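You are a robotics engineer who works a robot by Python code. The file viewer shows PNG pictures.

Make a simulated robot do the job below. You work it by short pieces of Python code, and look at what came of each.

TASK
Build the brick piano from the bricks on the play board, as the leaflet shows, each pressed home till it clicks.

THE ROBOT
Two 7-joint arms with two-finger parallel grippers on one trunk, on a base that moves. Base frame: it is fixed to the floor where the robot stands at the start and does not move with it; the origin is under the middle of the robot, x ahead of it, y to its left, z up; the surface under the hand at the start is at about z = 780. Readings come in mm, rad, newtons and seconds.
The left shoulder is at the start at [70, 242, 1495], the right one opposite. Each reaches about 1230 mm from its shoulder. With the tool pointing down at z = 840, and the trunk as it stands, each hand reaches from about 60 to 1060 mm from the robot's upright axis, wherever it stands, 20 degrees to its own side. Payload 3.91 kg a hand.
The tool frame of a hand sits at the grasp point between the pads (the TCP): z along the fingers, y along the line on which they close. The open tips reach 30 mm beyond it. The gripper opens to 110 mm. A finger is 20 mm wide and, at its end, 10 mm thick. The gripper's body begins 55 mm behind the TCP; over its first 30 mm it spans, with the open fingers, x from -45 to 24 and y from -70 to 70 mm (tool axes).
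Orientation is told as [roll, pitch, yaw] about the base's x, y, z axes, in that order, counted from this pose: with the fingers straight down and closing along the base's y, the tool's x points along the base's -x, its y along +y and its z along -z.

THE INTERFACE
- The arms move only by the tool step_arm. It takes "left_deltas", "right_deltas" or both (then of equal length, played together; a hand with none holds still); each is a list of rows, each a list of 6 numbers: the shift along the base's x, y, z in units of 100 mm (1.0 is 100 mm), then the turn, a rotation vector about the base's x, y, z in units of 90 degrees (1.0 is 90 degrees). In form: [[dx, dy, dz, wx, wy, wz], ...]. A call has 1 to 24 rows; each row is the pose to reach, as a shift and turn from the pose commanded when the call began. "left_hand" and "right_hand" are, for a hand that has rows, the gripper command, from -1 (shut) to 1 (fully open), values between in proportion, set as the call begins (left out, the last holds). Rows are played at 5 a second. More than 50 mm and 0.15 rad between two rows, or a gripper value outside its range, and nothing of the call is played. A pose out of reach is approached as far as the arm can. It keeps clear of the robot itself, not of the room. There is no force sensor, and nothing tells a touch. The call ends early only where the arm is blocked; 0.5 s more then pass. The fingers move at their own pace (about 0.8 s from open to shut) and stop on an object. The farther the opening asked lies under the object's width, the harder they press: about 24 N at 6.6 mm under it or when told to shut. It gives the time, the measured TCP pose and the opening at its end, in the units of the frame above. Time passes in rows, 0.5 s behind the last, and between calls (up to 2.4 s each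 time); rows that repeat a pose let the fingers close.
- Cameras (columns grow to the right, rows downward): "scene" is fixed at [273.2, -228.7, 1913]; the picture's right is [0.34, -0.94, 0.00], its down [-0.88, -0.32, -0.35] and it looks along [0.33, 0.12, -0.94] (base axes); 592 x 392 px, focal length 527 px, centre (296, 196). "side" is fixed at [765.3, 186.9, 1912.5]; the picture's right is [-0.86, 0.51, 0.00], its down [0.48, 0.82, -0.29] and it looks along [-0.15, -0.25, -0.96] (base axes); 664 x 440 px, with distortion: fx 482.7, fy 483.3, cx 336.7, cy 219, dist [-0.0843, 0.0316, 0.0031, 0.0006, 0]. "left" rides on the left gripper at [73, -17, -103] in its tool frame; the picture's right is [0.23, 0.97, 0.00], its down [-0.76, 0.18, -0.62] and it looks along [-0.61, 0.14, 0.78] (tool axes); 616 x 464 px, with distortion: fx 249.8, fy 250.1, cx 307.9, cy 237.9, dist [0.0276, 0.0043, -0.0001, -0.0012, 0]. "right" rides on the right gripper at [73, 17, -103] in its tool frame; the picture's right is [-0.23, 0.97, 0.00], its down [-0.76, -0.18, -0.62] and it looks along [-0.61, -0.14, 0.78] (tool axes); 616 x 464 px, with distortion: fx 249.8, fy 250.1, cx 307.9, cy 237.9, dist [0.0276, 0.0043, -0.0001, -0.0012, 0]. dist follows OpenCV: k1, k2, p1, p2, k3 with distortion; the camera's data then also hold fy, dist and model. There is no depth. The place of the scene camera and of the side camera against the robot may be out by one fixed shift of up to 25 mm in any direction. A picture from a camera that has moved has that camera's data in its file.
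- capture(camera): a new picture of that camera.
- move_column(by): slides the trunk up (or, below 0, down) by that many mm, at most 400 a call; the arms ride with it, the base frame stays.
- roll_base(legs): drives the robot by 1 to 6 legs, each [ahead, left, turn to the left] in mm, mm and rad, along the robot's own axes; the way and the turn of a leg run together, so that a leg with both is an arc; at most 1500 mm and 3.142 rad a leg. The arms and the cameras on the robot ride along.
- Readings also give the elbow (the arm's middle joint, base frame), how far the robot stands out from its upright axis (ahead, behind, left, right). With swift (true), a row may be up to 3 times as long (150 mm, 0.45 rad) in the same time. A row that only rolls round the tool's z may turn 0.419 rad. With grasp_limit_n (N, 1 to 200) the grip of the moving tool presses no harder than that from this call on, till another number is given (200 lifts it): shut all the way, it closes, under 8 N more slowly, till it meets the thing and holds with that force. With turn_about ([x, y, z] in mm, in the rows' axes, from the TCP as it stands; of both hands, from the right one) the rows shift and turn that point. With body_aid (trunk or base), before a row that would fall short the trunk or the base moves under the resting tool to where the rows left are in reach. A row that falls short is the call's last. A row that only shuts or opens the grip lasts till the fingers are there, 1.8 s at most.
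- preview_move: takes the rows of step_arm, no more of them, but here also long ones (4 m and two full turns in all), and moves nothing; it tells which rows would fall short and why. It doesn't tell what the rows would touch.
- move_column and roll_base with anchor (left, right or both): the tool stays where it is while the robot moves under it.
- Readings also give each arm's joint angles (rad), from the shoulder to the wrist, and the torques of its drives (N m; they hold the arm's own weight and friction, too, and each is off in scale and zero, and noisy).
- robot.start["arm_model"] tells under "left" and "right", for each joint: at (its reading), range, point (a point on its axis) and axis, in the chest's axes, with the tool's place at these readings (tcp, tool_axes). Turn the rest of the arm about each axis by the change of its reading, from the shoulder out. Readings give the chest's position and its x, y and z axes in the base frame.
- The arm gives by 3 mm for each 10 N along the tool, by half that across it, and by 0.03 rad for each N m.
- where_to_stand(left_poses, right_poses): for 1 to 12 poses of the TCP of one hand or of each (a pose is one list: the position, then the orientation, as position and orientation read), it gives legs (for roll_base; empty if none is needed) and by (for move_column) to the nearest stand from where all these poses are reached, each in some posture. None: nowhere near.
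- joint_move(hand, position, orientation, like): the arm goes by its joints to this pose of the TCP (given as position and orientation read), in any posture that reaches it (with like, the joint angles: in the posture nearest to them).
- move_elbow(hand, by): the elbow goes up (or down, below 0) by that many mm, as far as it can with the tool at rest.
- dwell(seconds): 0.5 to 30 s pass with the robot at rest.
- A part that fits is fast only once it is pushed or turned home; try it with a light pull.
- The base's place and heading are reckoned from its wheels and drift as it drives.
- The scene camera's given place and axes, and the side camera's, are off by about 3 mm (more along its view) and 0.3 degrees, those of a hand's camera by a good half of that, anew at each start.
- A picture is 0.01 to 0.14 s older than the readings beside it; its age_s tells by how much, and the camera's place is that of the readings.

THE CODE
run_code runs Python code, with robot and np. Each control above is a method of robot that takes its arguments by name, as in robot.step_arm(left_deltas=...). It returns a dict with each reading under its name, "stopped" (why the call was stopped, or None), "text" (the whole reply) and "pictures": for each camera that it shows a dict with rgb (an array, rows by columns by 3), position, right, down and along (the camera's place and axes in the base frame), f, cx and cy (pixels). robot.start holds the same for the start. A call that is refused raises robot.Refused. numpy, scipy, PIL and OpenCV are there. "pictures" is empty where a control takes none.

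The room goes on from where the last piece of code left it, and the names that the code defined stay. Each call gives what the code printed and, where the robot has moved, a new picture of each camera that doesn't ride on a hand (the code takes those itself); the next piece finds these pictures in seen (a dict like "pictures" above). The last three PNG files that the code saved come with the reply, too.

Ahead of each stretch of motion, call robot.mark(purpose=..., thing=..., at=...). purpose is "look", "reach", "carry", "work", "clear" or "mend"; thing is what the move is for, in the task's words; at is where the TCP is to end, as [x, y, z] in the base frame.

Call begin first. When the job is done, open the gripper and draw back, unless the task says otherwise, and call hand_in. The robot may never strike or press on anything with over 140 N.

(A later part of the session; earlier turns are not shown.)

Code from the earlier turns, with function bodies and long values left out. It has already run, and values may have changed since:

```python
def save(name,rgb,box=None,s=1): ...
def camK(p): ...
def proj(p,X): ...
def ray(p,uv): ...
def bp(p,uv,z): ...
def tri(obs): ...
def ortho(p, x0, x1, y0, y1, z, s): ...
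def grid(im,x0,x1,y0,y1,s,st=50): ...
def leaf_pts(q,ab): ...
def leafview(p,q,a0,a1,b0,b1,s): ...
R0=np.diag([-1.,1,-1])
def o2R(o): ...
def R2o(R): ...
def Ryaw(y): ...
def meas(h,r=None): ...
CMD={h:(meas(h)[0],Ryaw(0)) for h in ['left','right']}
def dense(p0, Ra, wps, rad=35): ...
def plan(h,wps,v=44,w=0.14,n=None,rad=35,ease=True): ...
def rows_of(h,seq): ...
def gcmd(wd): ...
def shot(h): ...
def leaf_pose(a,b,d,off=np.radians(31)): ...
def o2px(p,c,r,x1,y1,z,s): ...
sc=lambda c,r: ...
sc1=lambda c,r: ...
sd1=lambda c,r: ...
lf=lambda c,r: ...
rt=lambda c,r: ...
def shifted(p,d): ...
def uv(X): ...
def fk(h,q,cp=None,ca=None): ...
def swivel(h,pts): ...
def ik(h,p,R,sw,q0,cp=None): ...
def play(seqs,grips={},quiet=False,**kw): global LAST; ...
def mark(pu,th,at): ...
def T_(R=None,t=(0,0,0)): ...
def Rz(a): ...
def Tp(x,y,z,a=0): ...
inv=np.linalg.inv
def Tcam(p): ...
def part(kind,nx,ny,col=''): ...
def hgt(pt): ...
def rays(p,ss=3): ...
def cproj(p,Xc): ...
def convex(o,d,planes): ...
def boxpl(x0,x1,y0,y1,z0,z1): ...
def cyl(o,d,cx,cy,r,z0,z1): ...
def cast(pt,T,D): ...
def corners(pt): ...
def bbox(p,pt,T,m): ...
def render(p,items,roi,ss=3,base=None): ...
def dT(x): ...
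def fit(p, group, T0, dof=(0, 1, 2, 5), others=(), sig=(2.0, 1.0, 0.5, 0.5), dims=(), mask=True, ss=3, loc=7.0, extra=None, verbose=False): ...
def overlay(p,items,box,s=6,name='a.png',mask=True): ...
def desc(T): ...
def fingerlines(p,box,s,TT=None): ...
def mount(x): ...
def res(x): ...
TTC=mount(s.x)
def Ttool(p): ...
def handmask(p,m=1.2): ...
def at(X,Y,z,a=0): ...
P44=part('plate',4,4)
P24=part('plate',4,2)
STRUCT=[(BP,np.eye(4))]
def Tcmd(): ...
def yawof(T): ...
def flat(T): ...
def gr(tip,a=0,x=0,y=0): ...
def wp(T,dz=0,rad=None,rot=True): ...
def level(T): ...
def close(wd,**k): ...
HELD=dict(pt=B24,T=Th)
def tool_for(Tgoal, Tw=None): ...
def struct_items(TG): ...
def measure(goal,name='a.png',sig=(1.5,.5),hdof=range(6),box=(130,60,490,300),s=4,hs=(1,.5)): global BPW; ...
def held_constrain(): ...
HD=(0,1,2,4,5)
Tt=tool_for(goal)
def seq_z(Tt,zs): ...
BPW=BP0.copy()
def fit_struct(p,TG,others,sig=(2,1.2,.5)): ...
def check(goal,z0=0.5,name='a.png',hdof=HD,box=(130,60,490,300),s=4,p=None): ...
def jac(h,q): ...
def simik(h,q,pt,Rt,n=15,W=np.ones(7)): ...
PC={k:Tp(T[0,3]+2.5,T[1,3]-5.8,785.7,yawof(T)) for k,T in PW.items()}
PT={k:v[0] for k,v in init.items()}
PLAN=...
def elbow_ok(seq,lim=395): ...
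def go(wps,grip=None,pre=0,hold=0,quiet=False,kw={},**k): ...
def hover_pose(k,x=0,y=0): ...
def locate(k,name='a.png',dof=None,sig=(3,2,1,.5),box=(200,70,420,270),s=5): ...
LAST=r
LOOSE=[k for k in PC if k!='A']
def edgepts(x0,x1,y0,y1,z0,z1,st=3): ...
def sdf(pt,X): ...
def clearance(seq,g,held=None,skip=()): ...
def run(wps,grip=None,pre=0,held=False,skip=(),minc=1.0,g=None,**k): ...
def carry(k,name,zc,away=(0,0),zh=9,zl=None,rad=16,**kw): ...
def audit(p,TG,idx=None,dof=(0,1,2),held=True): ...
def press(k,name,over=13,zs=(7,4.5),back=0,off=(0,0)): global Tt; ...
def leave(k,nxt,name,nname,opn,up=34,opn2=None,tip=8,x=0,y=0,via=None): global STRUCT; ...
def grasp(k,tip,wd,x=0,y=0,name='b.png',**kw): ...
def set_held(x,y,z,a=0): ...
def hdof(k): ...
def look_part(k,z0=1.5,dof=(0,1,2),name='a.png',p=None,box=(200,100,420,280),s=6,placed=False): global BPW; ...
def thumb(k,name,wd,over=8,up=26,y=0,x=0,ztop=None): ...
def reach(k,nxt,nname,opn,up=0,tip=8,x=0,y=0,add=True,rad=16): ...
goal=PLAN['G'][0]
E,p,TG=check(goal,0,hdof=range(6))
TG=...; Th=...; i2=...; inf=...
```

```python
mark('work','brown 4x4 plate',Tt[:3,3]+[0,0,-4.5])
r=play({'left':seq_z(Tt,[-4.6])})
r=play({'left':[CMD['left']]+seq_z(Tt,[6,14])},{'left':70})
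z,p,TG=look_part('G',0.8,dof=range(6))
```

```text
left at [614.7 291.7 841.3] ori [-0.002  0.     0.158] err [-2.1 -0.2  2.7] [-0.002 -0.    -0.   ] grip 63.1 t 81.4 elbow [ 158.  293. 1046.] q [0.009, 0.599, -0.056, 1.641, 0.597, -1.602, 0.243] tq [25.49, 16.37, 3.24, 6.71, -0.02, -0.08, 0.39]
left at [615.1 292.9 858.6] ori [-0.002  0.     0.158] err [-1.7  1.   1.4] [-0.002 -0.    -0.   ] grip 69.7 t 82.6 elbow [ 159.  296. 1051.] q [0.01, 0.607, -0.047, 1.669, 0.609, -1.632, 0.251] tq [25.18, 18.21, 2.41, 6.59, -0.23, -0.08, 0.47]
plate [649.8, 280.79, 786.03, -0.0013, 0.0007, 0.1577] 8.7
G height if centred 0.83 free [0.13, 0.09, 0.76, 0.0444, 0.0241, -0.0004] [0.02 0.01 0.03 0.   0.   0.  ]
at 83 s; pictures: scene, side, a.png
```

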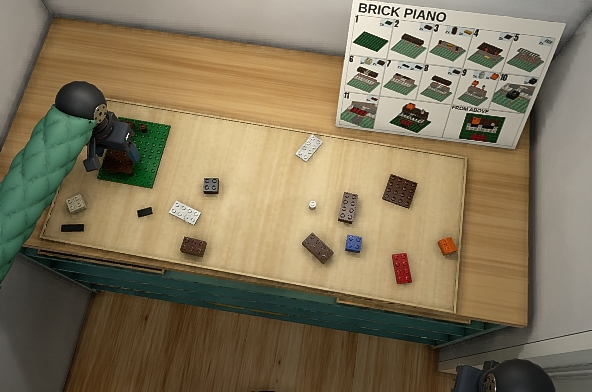

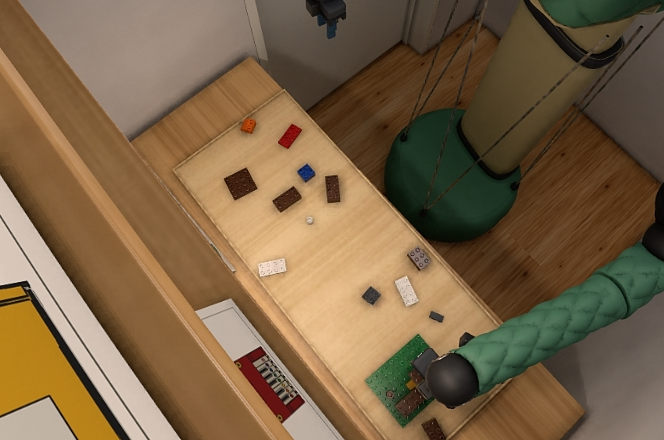

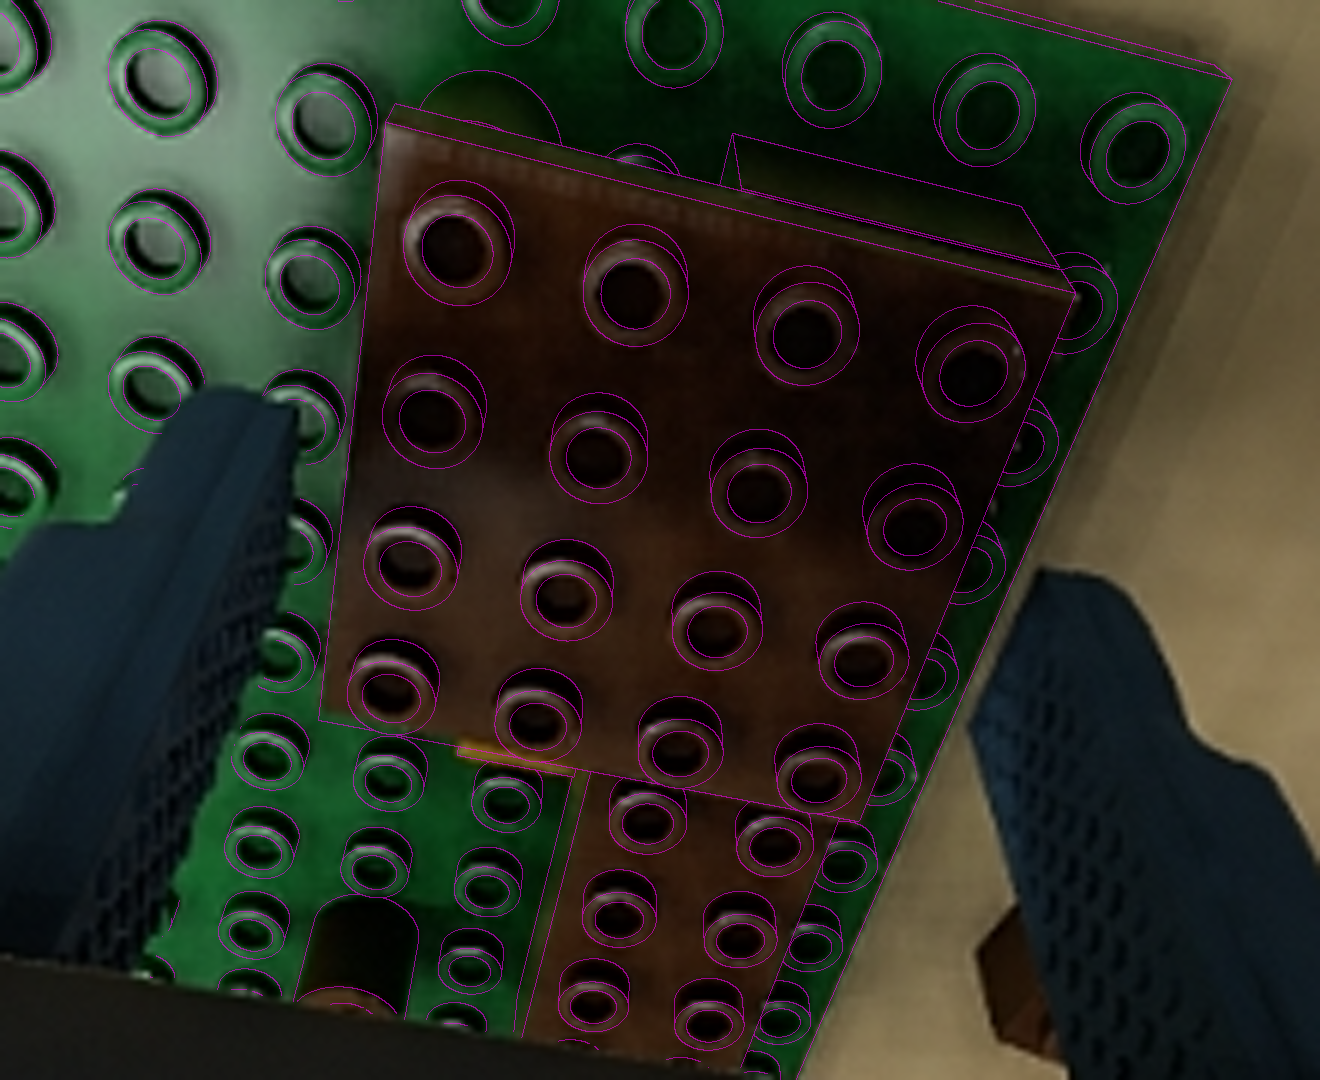

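```python
def thumb(k,name,wd,over=8,up=14,y=0,x=0,ztop=None,lead=2):
    ztop=hgt(PT[k]) if ztop is None else ztop
    Tq=level(BPW@PLAN[k][0]@gr(ztop,PLAN[k][1],x,y)); mark('work',name,Tq[:3,3]); p0=CMD['left'][0]; p1=Tq[:3,3]+[0,0,4]
    s=[(p0+(p1-p0)*t,Tq[:3,:3]) for t in np.linspace(0,1,lead+1)[1:]]
    z=list(np.linspace(4,-over,int(np.ceil((4+over)/4.5))+1)[1:])+[-over,-over/2.5,up*.4,up]
    return play({'left':s+seq_z(Tq,z)},{'left':wd})
thumb('G','brown 4x4 plate',6,over=14,y=16,x=-1,ztop=10.8,lead=4,up=14)
z,p,TG=look_part('G',0.3,dof=range(6),box=(160,90,420,280),s=5)
```

```text
left at [610.8 306.9 868.8] ori [-0.002 -0.002  0.158] err [-1.4 -0.4  2.4] [-0.002 -0.002  0.   ] grip 6.0 t 85.6 elbow [ 158.  305. 1057.] q [0.0, 0.627, -0.026, 1.677, 0.628, -1.637, 0.241] tq [24.93, 17.73, 2.25, 5.8, -0.45, 0.06, 0.57]
plate [650.39, 280.78, 785.01, -0.0001, 0.0049, 0.1568] 9.8
G height if centred 0.11 free [0.2, -0.06, -0.28, -0.0044, -0.0022, -0.0019] [0.02 0.01 0.04 0.   0.   0.  ]
at 86 s; pictures: scene, side, a.png
```

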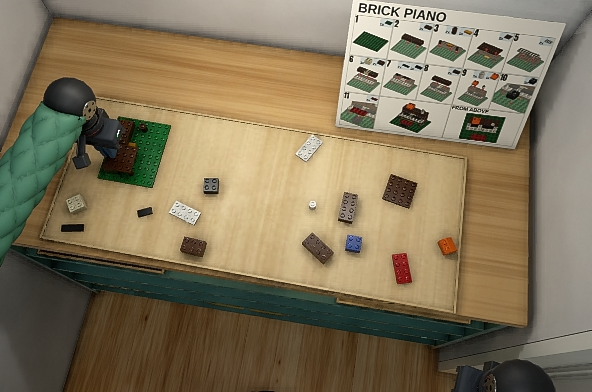

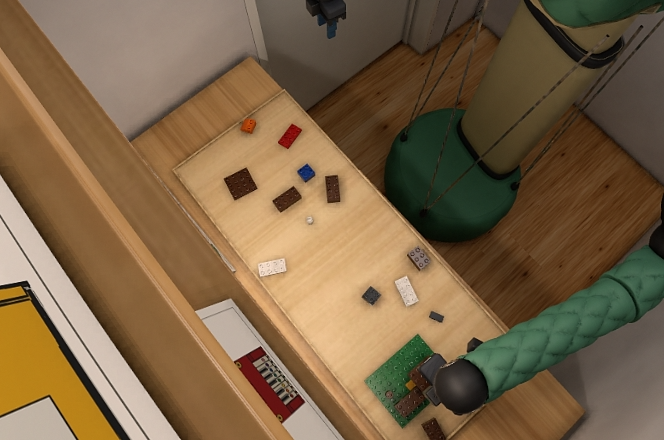

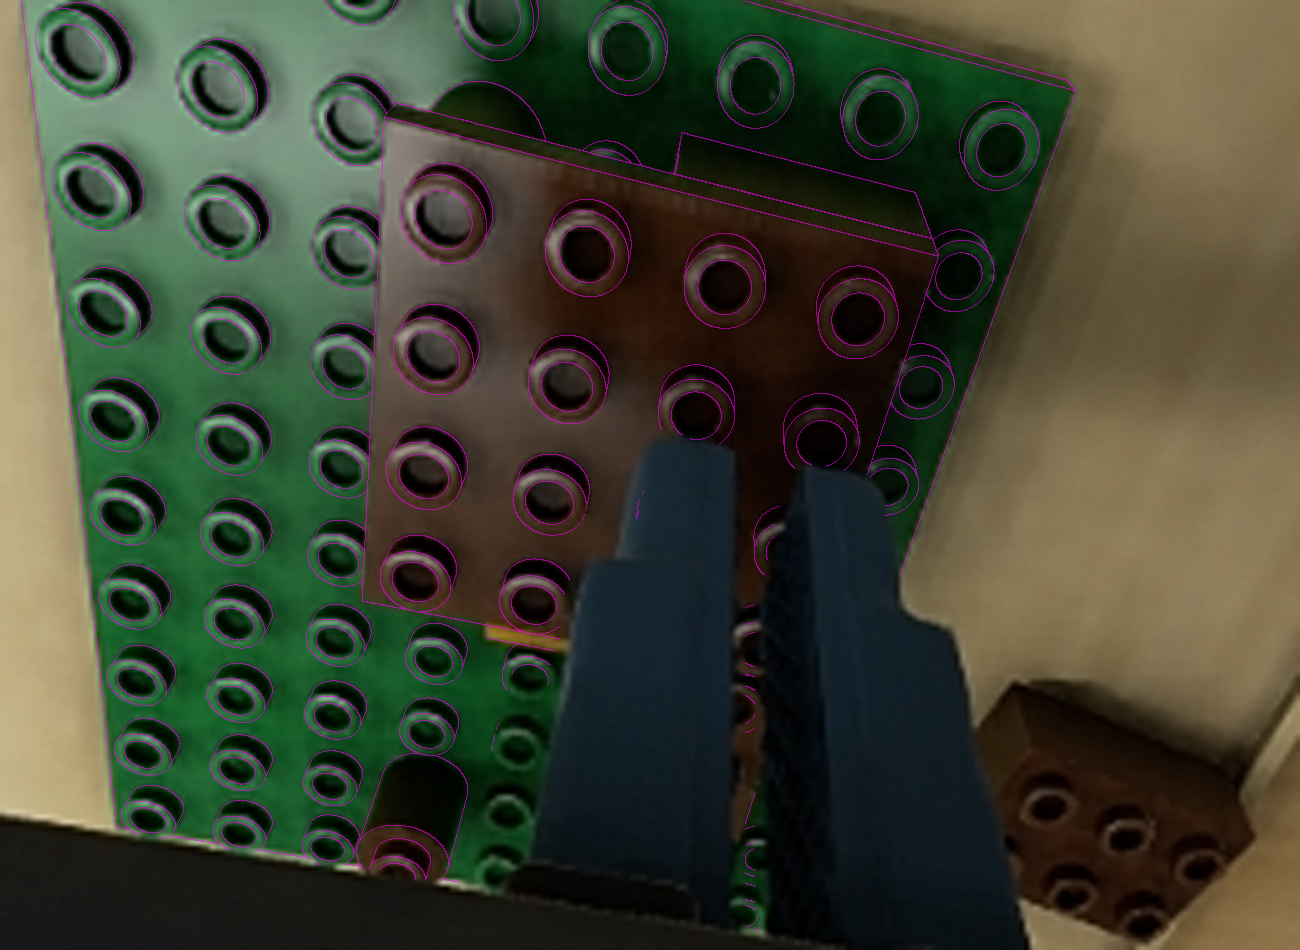

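```python
reach('G','H','second brown 4x4 plate',68,up=0,tip=7.7)
p,T=locate('H',box=(180,70,440,290))
```

```text
16 rows, clearance {'finger': (12.5, 'S6', 2)} elbow 298.0
left at [ 760.6 -319.5  851.5] ori [ 0.001 -0.004 -0.028] err [-1.  -0.1  2. ] [ 0.001 -0.004  0.002] grip 68.2 t 89.8 elbow [ 324.  -95. 1024.] q [0.457, -0.059, -0.599, 1.271, 0.204, -1.677, 0.565] tq [45.79, -10.21, -1.08, 9.44, -0.24, 0.05, 0.56]
H was [761.6, -319.44, 787.08, 0.0, 0.0, -0.0303] now [761.95, -320.16, 785.8, -0.0, 0.0, -0.0336] 5.7 [0.01 0.01 0.02 0.  ]
at 90 s; pictures: scene, side, a.png
```

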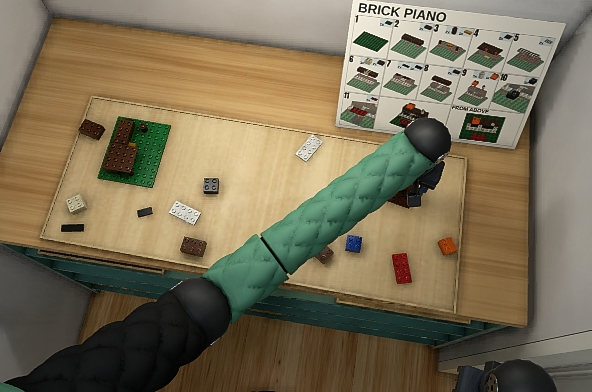

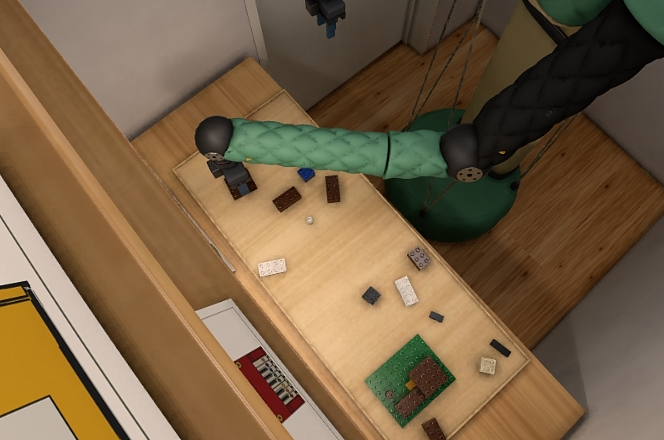

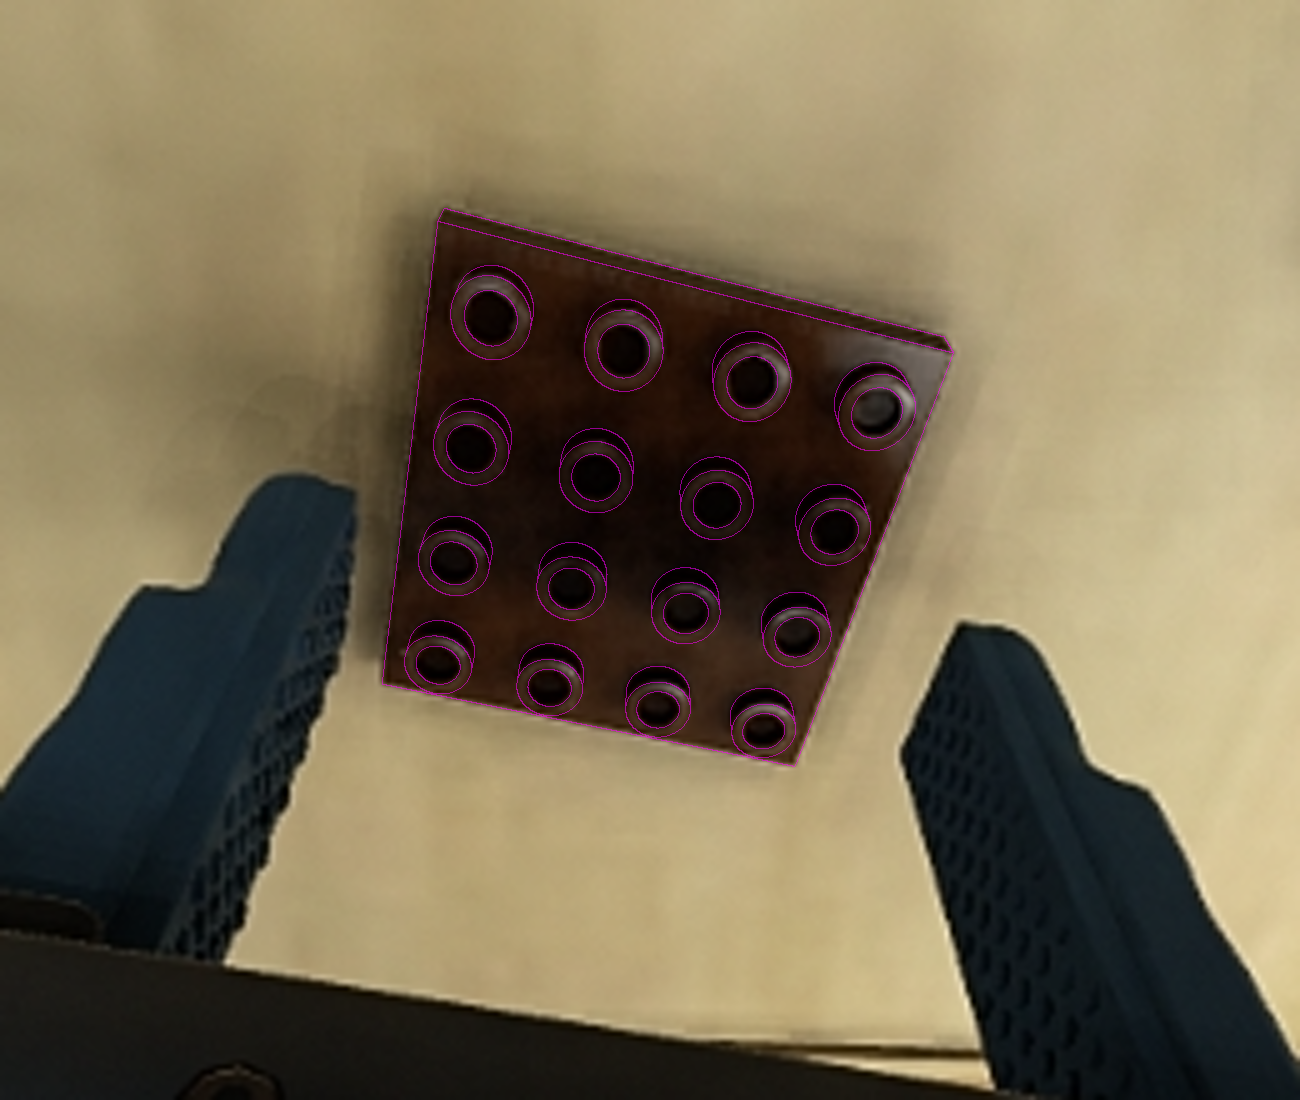

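```python
pg=grasp('H',7.6,48)
```

```text
2 rows, clearance {'finger': (52.1, 'C', 1)} elbow -99.0
left at [ 760.7 -319.6  824.9] ori [ 0.003 -0.002 -0.038] err [-1.2  0.6  1.5] [ 0.003 -0.002 -0.004] grip 68.2 t 90.6 elbow [ 322.  -98. 1025.] q [0.457, -0.065, -0.604, 1.216, 0.201, -1.627, 0.552] tq [45.32, -12.08, -2.48, 9.02, -0.34, -0.05, 0.62]
left at [ 760.1 -320.8  826.6] ori [ 0.    -0.001 -0.036] err [-1.8 -0.6  3.2] [-0.    -0.001 -0.002] grip 56.8 t 91.4 elbow [ 320.  -95. 1023.] q [0.457, -0.065, -0.602, 1.22, 0.202, -1.628, 0.552] tq [43.23, -9.63, -2.42, 7.35, -0.48, -0.16, 0.42]
in hand [0.01, -0.11, 37.71, -0.0, -0.0069, 0.0047] 5.8
at 91 s; pictures: scene, side, b.png
```

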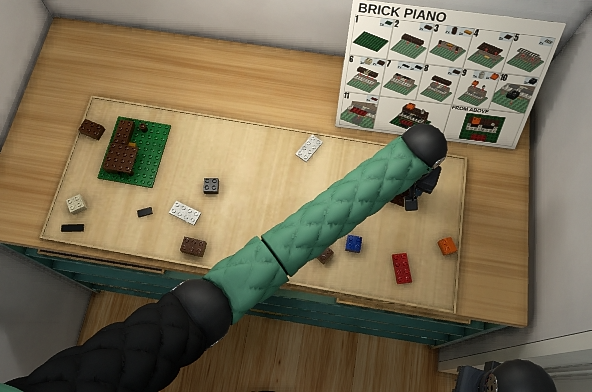

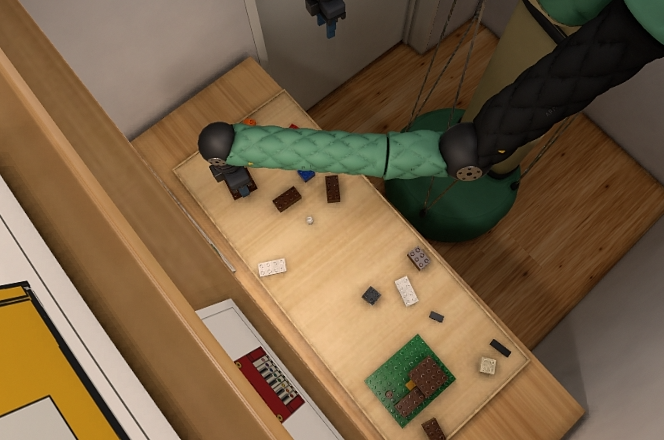

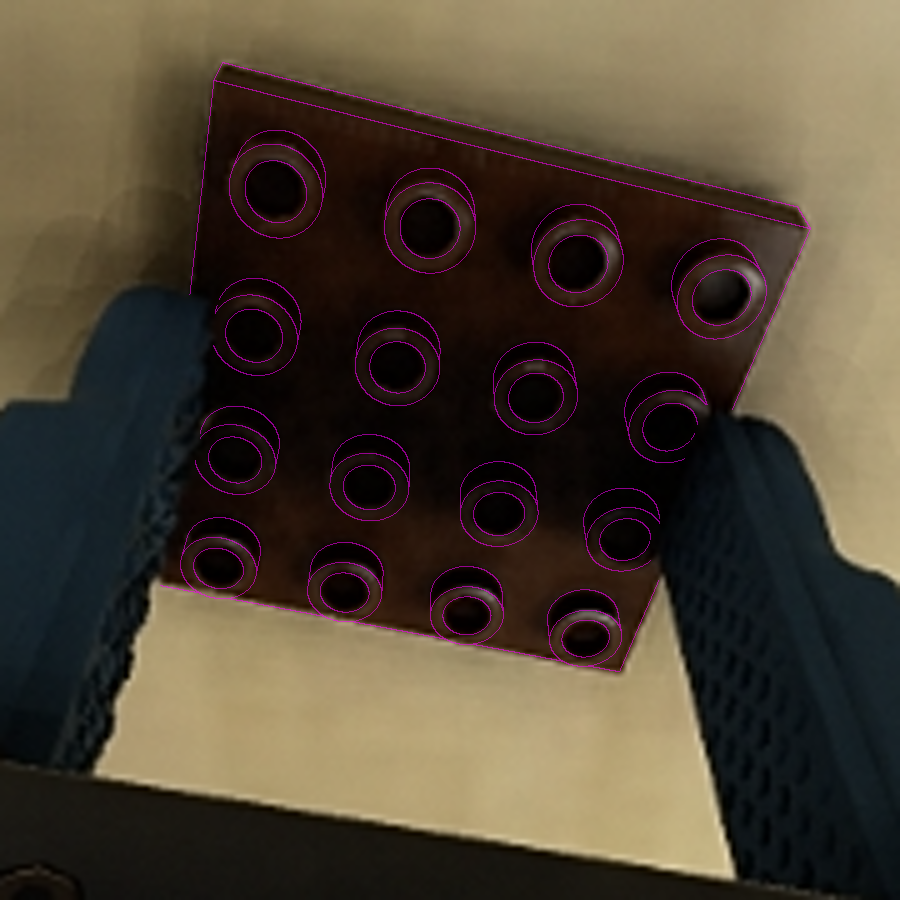

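```python
carry('H','second brown 4x4 plate',22,away=(2,0),rad=12,zl=42)
goal=PLAN['H'][0]
E,p,TG=measure(goal,hdof=hdof('H'))
T6,inf=fit(p,[(P44,np.eye(4))],HELD['T'],others=struct_items(TG),sig=(.5,),dof=range(6)); print('free',desc(inv(TG@goal)@T6))
audit(p,TG,idx=[6],dof=range(6))
```

```text
17 rows, clearance {'finger': (12.2, 'S2', 16), 'part': (3.7, 'S6', 16)} elbow 270.0
left at [680.7 302.7 859.9] ori [-0.002 -0.004  0.166] err [-1.2  0.8  2.4] [-0.001 -0.004  0.004] grip 56.8 t 95.8 elbow [ 222.  274. 1049.] q [0.152, 0.581, -0.086, 1.525, 0.588, -1.63, 0.211] tq [31.9, 16.76, 2.91, 6.07, -0.45, -0.12, 0.61]
held [0.09, 0.01, 37.83, -0.0, -0.0051, 0.0056] 6.3 plate [650.42, 280.24, 785.3, 0.0003, 0.0046, 0.1548] 8.5
part vs seat [1.98, 0.51, 8.9, -0.0003, 0.0006, 0.0012]
free [2.22, 0.79, 8.54, 0.0264, -0.0021, 0.0082]
part 6 plate off its seat by ([-0.04, 0.03, -0.05, 0.0054, 0.0056, 0.0022], array([0.01, 0.01, 0.02, 0.  , 0.  , 0.  ], dtype=float32))
at 96 s; pictures: scene, side, a.png
```

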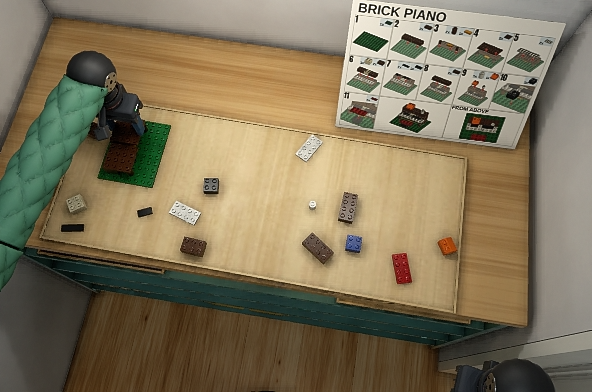

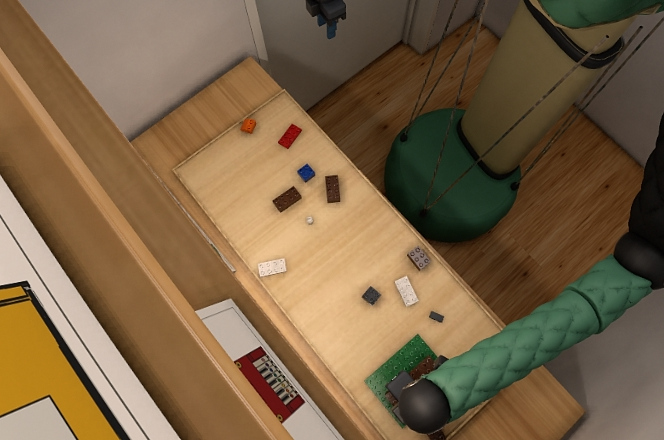

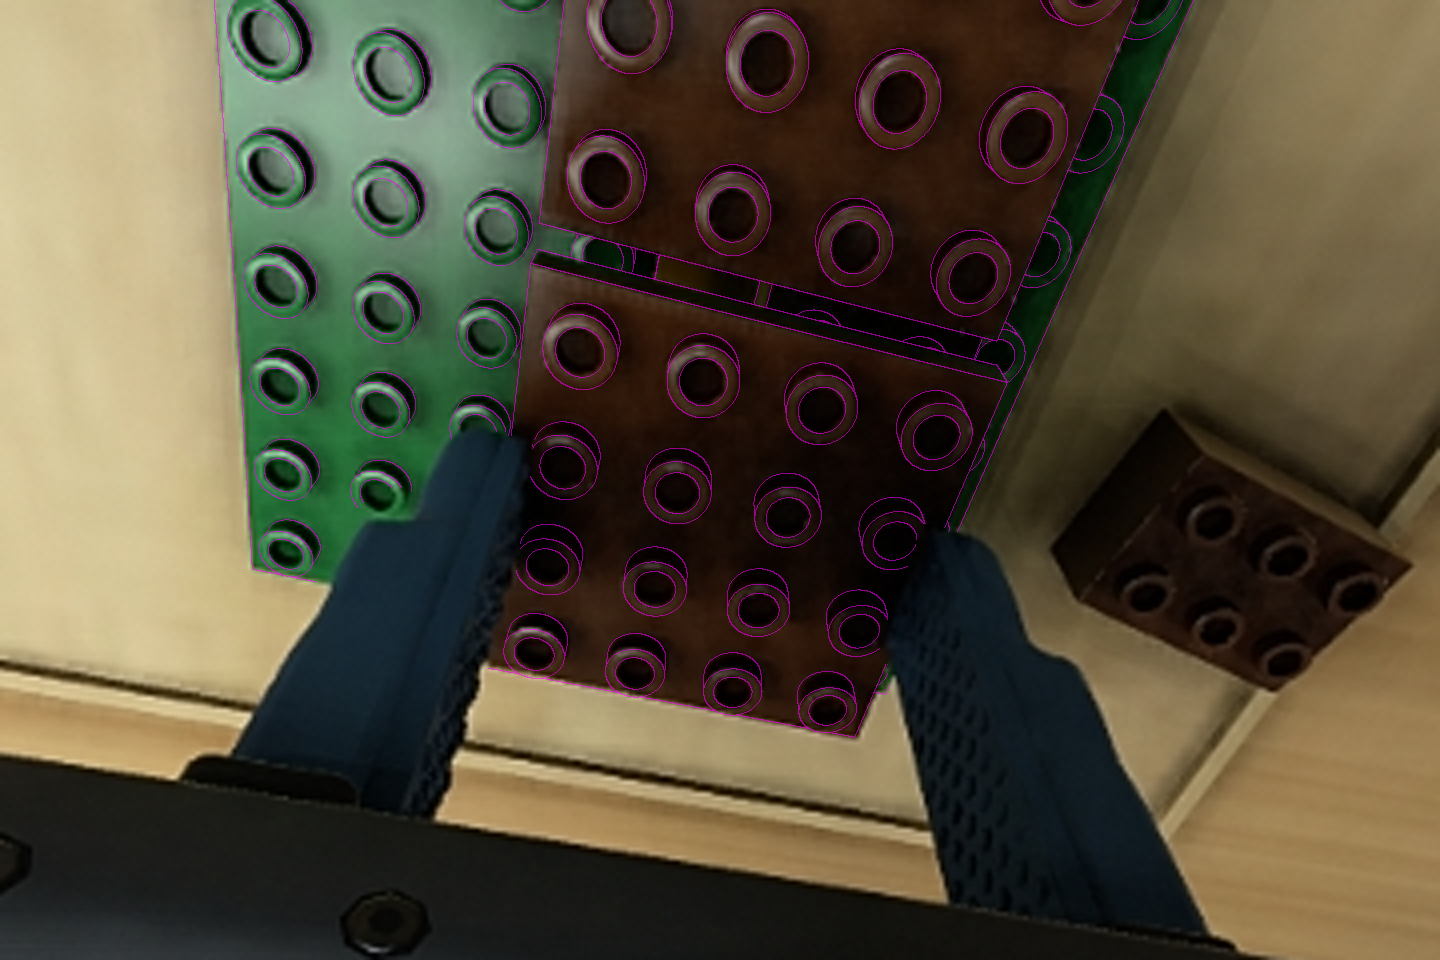

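```python
def press(k,name,over=13,zs=(7,4.5),back=0,offs=None):
    global Tt
    goal=PLAN[k][0]; Tt=tool_for(goal); mark('work',name,Tt[:3,3])
    n=int(np.ceil((zs[-1]+over)/4.5)); z=list(zs)+list(np.linspace(zs[-1],-over,n+1)[1:])+[-over,(back-over)/2,back]
    s=seq_z(Tt,z)
    for i,o in enumerate(offs or []): s[i]=(s[i][0]+BPW[:3,:3]@np.array([o[0],o[1],0]),s[i][1])
    return play({'left':s})
def check(goal,z0=0.0,name='a.png',hdof=HD,box=(170,70,450,290),s=5,p=None,slip=0):
    p=p or shot('left'); TG=inv(Tcmd()@TTC)@BPW; pt=HELD['pt']
    E=inv(TG@goal)@HELD['T']; TG=TG@Tp(0,0,E[2,3]-z0+slip)
    TG,i2=fit_struct(p,TG,[(pt,TG@goal@Tp(0,0,z0))])
    Th=TG@goal@Tp(0,0,z0+.3)
    Th,i1=fit(p,[(pt,np.eye(4))],Th,others=struct_items(TG),sig=(1.2,.5),dof=(2,)); zc=(inv(TG@goal)@Th)[2,3]
    Th,i1=fit(p,[(pt,np.eye(4))],Th,others=struct_items(TG),sig=(1,.5,.5),dof=hdof)
    HELD['T']=Th; E=inv(TG@goal)@Th
    print('held',desc(inv(TTC@Th)@inv(T_(R0))),i1['rms'],'plate',desc(Tcmd()@TTC@TG),i2['rms']); print('height if centred',round(zc,2),'free',desc(E))
    overlay(p,struct_items(TG)+[(pt,Th)],box,s,name)
    return E,p,TG
D=inv(HELD['T'])@T6; HELD['T']=HELD['T']@Tp(*(D[:3,3]/2),yawof(D)/2)
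press('H','second brown 4x4 plate',over=17,zs=(7.5,5.6,4.6),back=-0.9,offs=[(.8,0),(.6,0),(.1,0)])
E,p,TG=check(goal,0,hdof=range(6),slip=0.9)
```

```text
left at [677.6 302.2 851. ] ori [ 0.003 -0.004  0.158] err [-2.3  1.3  3.1] [ 0.004 -0.003  0.001] grip 56.8 t 98.5 elbow [ 219.  272. 1050.] q [0.148, 0.579, -0.093, 1.515, 0.581, -1.614, 0.204] tq [28.29, 17.48, 2.37, 5.53, -0.31, -0.18, 0.43]
held [0.06, -0.06, 37.11, 0.0008, -0.0034, 0.0031] 4.6 plate [650.19, 280.03, 785.61, -0.0046, 0.0054, 0.1539] 8.2
height if centred 0.07 free [0.2, -0.02, -0.22, 0.0037, -0.002, -0.0002]
at 99 s; pictures: scene, side, a.png
```

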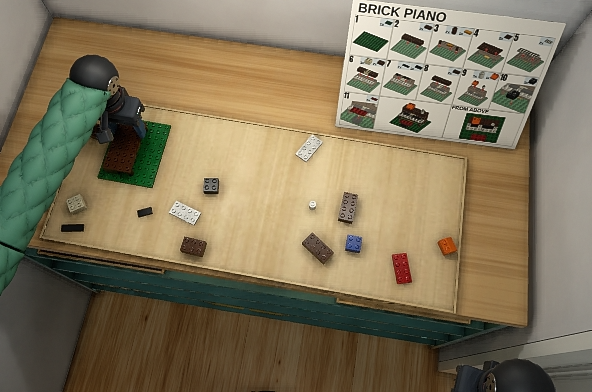

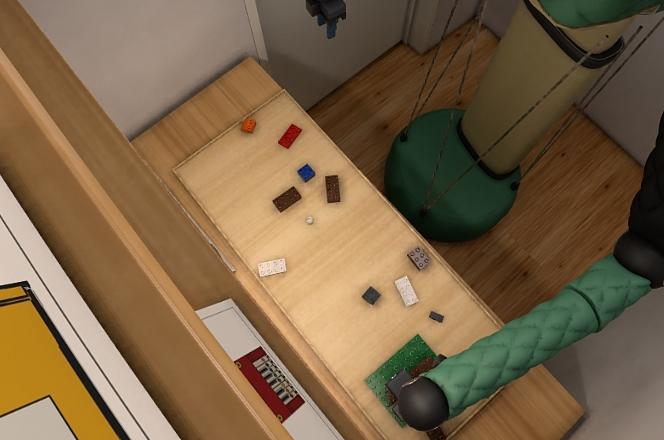

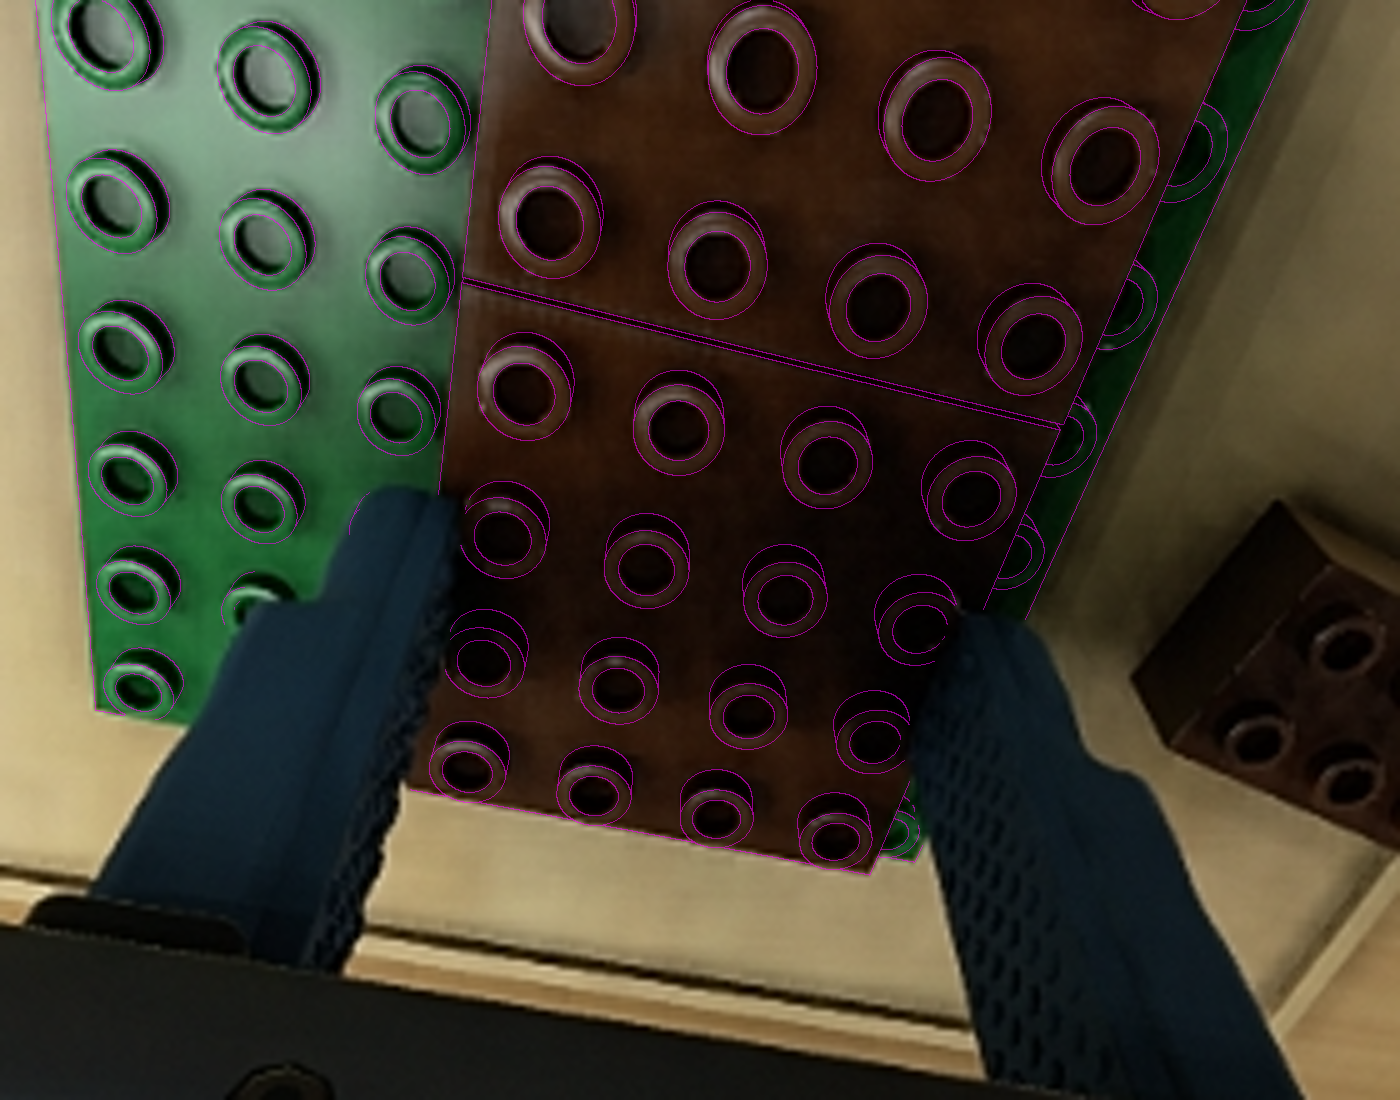

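```python
def leave(k,nxt,name,nname,opn,up=34,opn2=None,tip=8,x=0,y=0,via=None,minc=0.3):
    T0=Tcmd(); Hh=hover_pose(nxt,x,y); at_=(PC[nxt]@gr(tip,PLAN[nxt][1],x,y))[:3,3]
    if not any(T is PLAN[k][0] for _,T in STRUCT): STRUCT.append((PT[k],PLAN[k][0]))
    mid=[] if via is None else [wp(Hh,via,25)]
    if opn2 is None:
        mark('reach',nname,at_); run([wp(T0,up,16,False)]+mid+[wp(Hh)],grip=opn,pre=1,minc=minc)
    else:
        mark('clear',name,T0[:3,3]+[0,0,up]); run([wp(T0,up)],grip=opn,pre=1,minc=minc,v=25)
        mark('reach',nname,at_); run(mid+[wp(Hh)],grip=opn2)
leave('H','K','second brown 4x4 plate','white 2x4 plate',63,up=22,tip=7.6)
p,T=locate('K',box=(180,70,440,290))
```

```text
11 rows, clearance {'finger': (2.4, 'S7', 0)} elbow 270.0
left at [551.2 111.9 850. ] ori [-0.004 -0.002  1.451] err [-1.2  1.4  1.2] [ 0.002 -0.004 -0.001] grip 62.8 t 102.5 elbow [ 68.  71. 958.] q [-0.096, 0.126, 0.098, 1.901, 0.138, -1.808, 1.401] tq [18.86, 4.43, -2.1, 8.23, -0.28, -0.03, 0.32]
K was [552.41, 110.48, 786.4, 0.0, 0.0, 1.4519] now [551.92, 110.73, 786.38, -0.0, 0.0, 1.4475] 10.5 [0.01 0.01 0.03 0.  ]
at 103 s; pictures: scene, side, a.png
```

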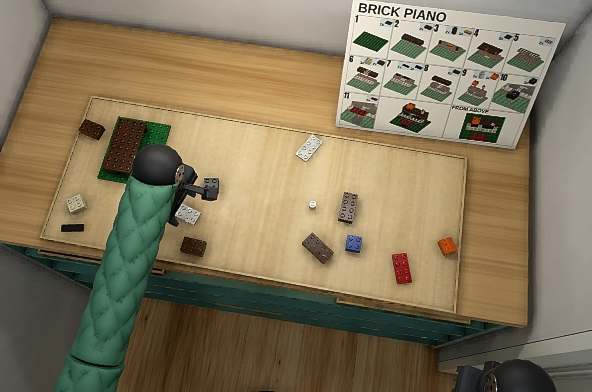

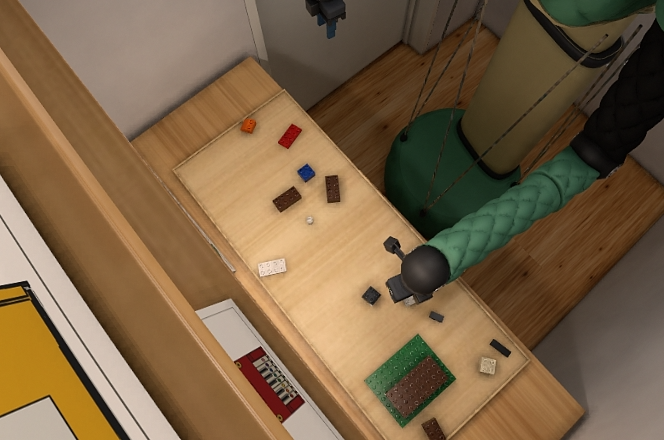

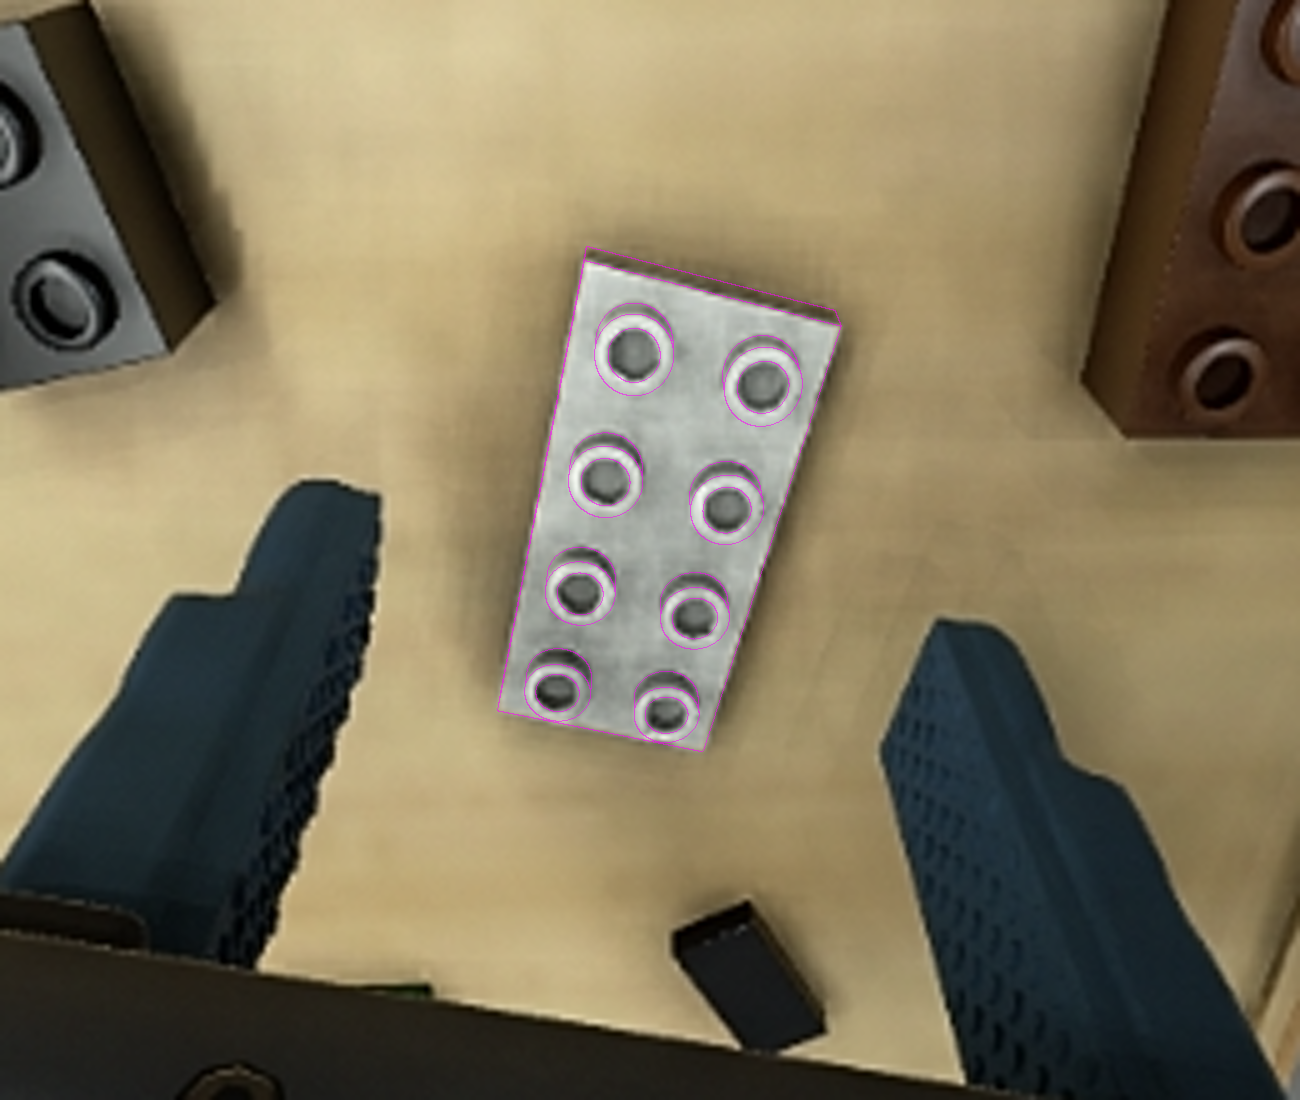

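```python
def grasp(k,tip,wd,x=0,y=0,name='b.png',opn=None,**kw):
    G=gr(tip,PLAN[k][1],x,y); Tg=level(PC[k]@G); dz=Tcmd()[2,3]-Tg[2,3]
    run([wp(Tg,dz*.55,8),wp(Tg)],v=16,skip=(k,),grip=opn)
    close(wd,**kw); p=shot('left'); pt=PT[k]
    Th,inf=fit(p,[(pt,np.eye(4))],inv(TTC)@inv(G),sig=(1.5,.5),dof=hdof(k)); HELD.update(pt=pt,T=Th,k=k); LOOSE.remove(k)
    print('in hand',desc(inv(TTC@Th)@inv(T_(R0))),inf['rms']); overlay(p,[(pt,Th)],(220,110,400,290),5,name); return p
pg=grasp('K',7.7,16,opn=38)
assert 23.5<LAST['left_grip_width']<26.5
carry('K','white 2x4 plate',18,rad=10,zl=44)
goal=PLAN['K'][0]
E,p,TG=measure(goal,hdof=hdof('K'))
T6,inf=fit(p,[(P24,np.eye(4))],HELD['T'],others=struct_items(TG),sig=(.5,),dof=range(6)); print('free',desc(inv(TG@goal)@T6))
```

```text
2 rows, clearance {'finger': (26.9, 'N', 1)} elbow 74.0
left at [551.1 110.6 825.3] ori [-0.002 -0.002  1.451] err [-0.8 -0.1  1.2] [ 0.002 -0.002  0.003] grip 37.7 t 103.5 elbow [ 61.  69. 959.] q [-0.103, 0.12, 0.096, 1.861, 0.131, -1.761, 1.396] tq [18.05, 2.94, -2.55, 8.13, -0.23, 0.22, 0.35]
left at [551.2 110.4 825.3] ori [ 1.000e-03 -1.000e-03  1.447e+00] err [-0.7 -0.3  1.2] [ 0.001  0.001 -0.001] grip 24.7 t 104.3 elbow [ 66.  67. 954.] q [-0.103, 0.122, 0.094, 1.861, 0.131, -1.763, 1.393] tq [19.59, 2.93, -2.79, 7.58, -0.3, -0.03, 0.47]
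in hand [-0.43, 0.03, 37.77, 0.0, -0.0035, -0.0028] 9.4
11 rows, clearance {'finger': (12.3, 'S6', 10), 'part': (4.4, 'S6', 10)} elbow 294.0
left at [617.7 276.2 864.9] ori [-0.004 -0.003  0.154] err [-0.9  0.9  1. ] [-0.003 -0.004  0.002] grip 24.7 t 107.6 elbow [ 163.  292. 1049.] q [0.016, 0.604, -0.063, 1.695, 0.606, -1.648, 0.278] tq [25.86, 17.34, 3.44, 5.88, -0.25, -0.04, 0.41]
held [-0.47, 0.0, 37.83, 0.0, -0.0021, -0.0023] 9.6 plate [650.7, 280.01, 785.92, -0.0003, 0.005, 0.1525] 7.7
part vs seat [-0.24, 0.2, 8.03, 0.0003, -0.0029, 0.0018]
free [-0.28, 0.29, 8.07, 0.012, -0.001, 0.0035]
at 108 s; pictures: scene, side, b.png, a.png
```

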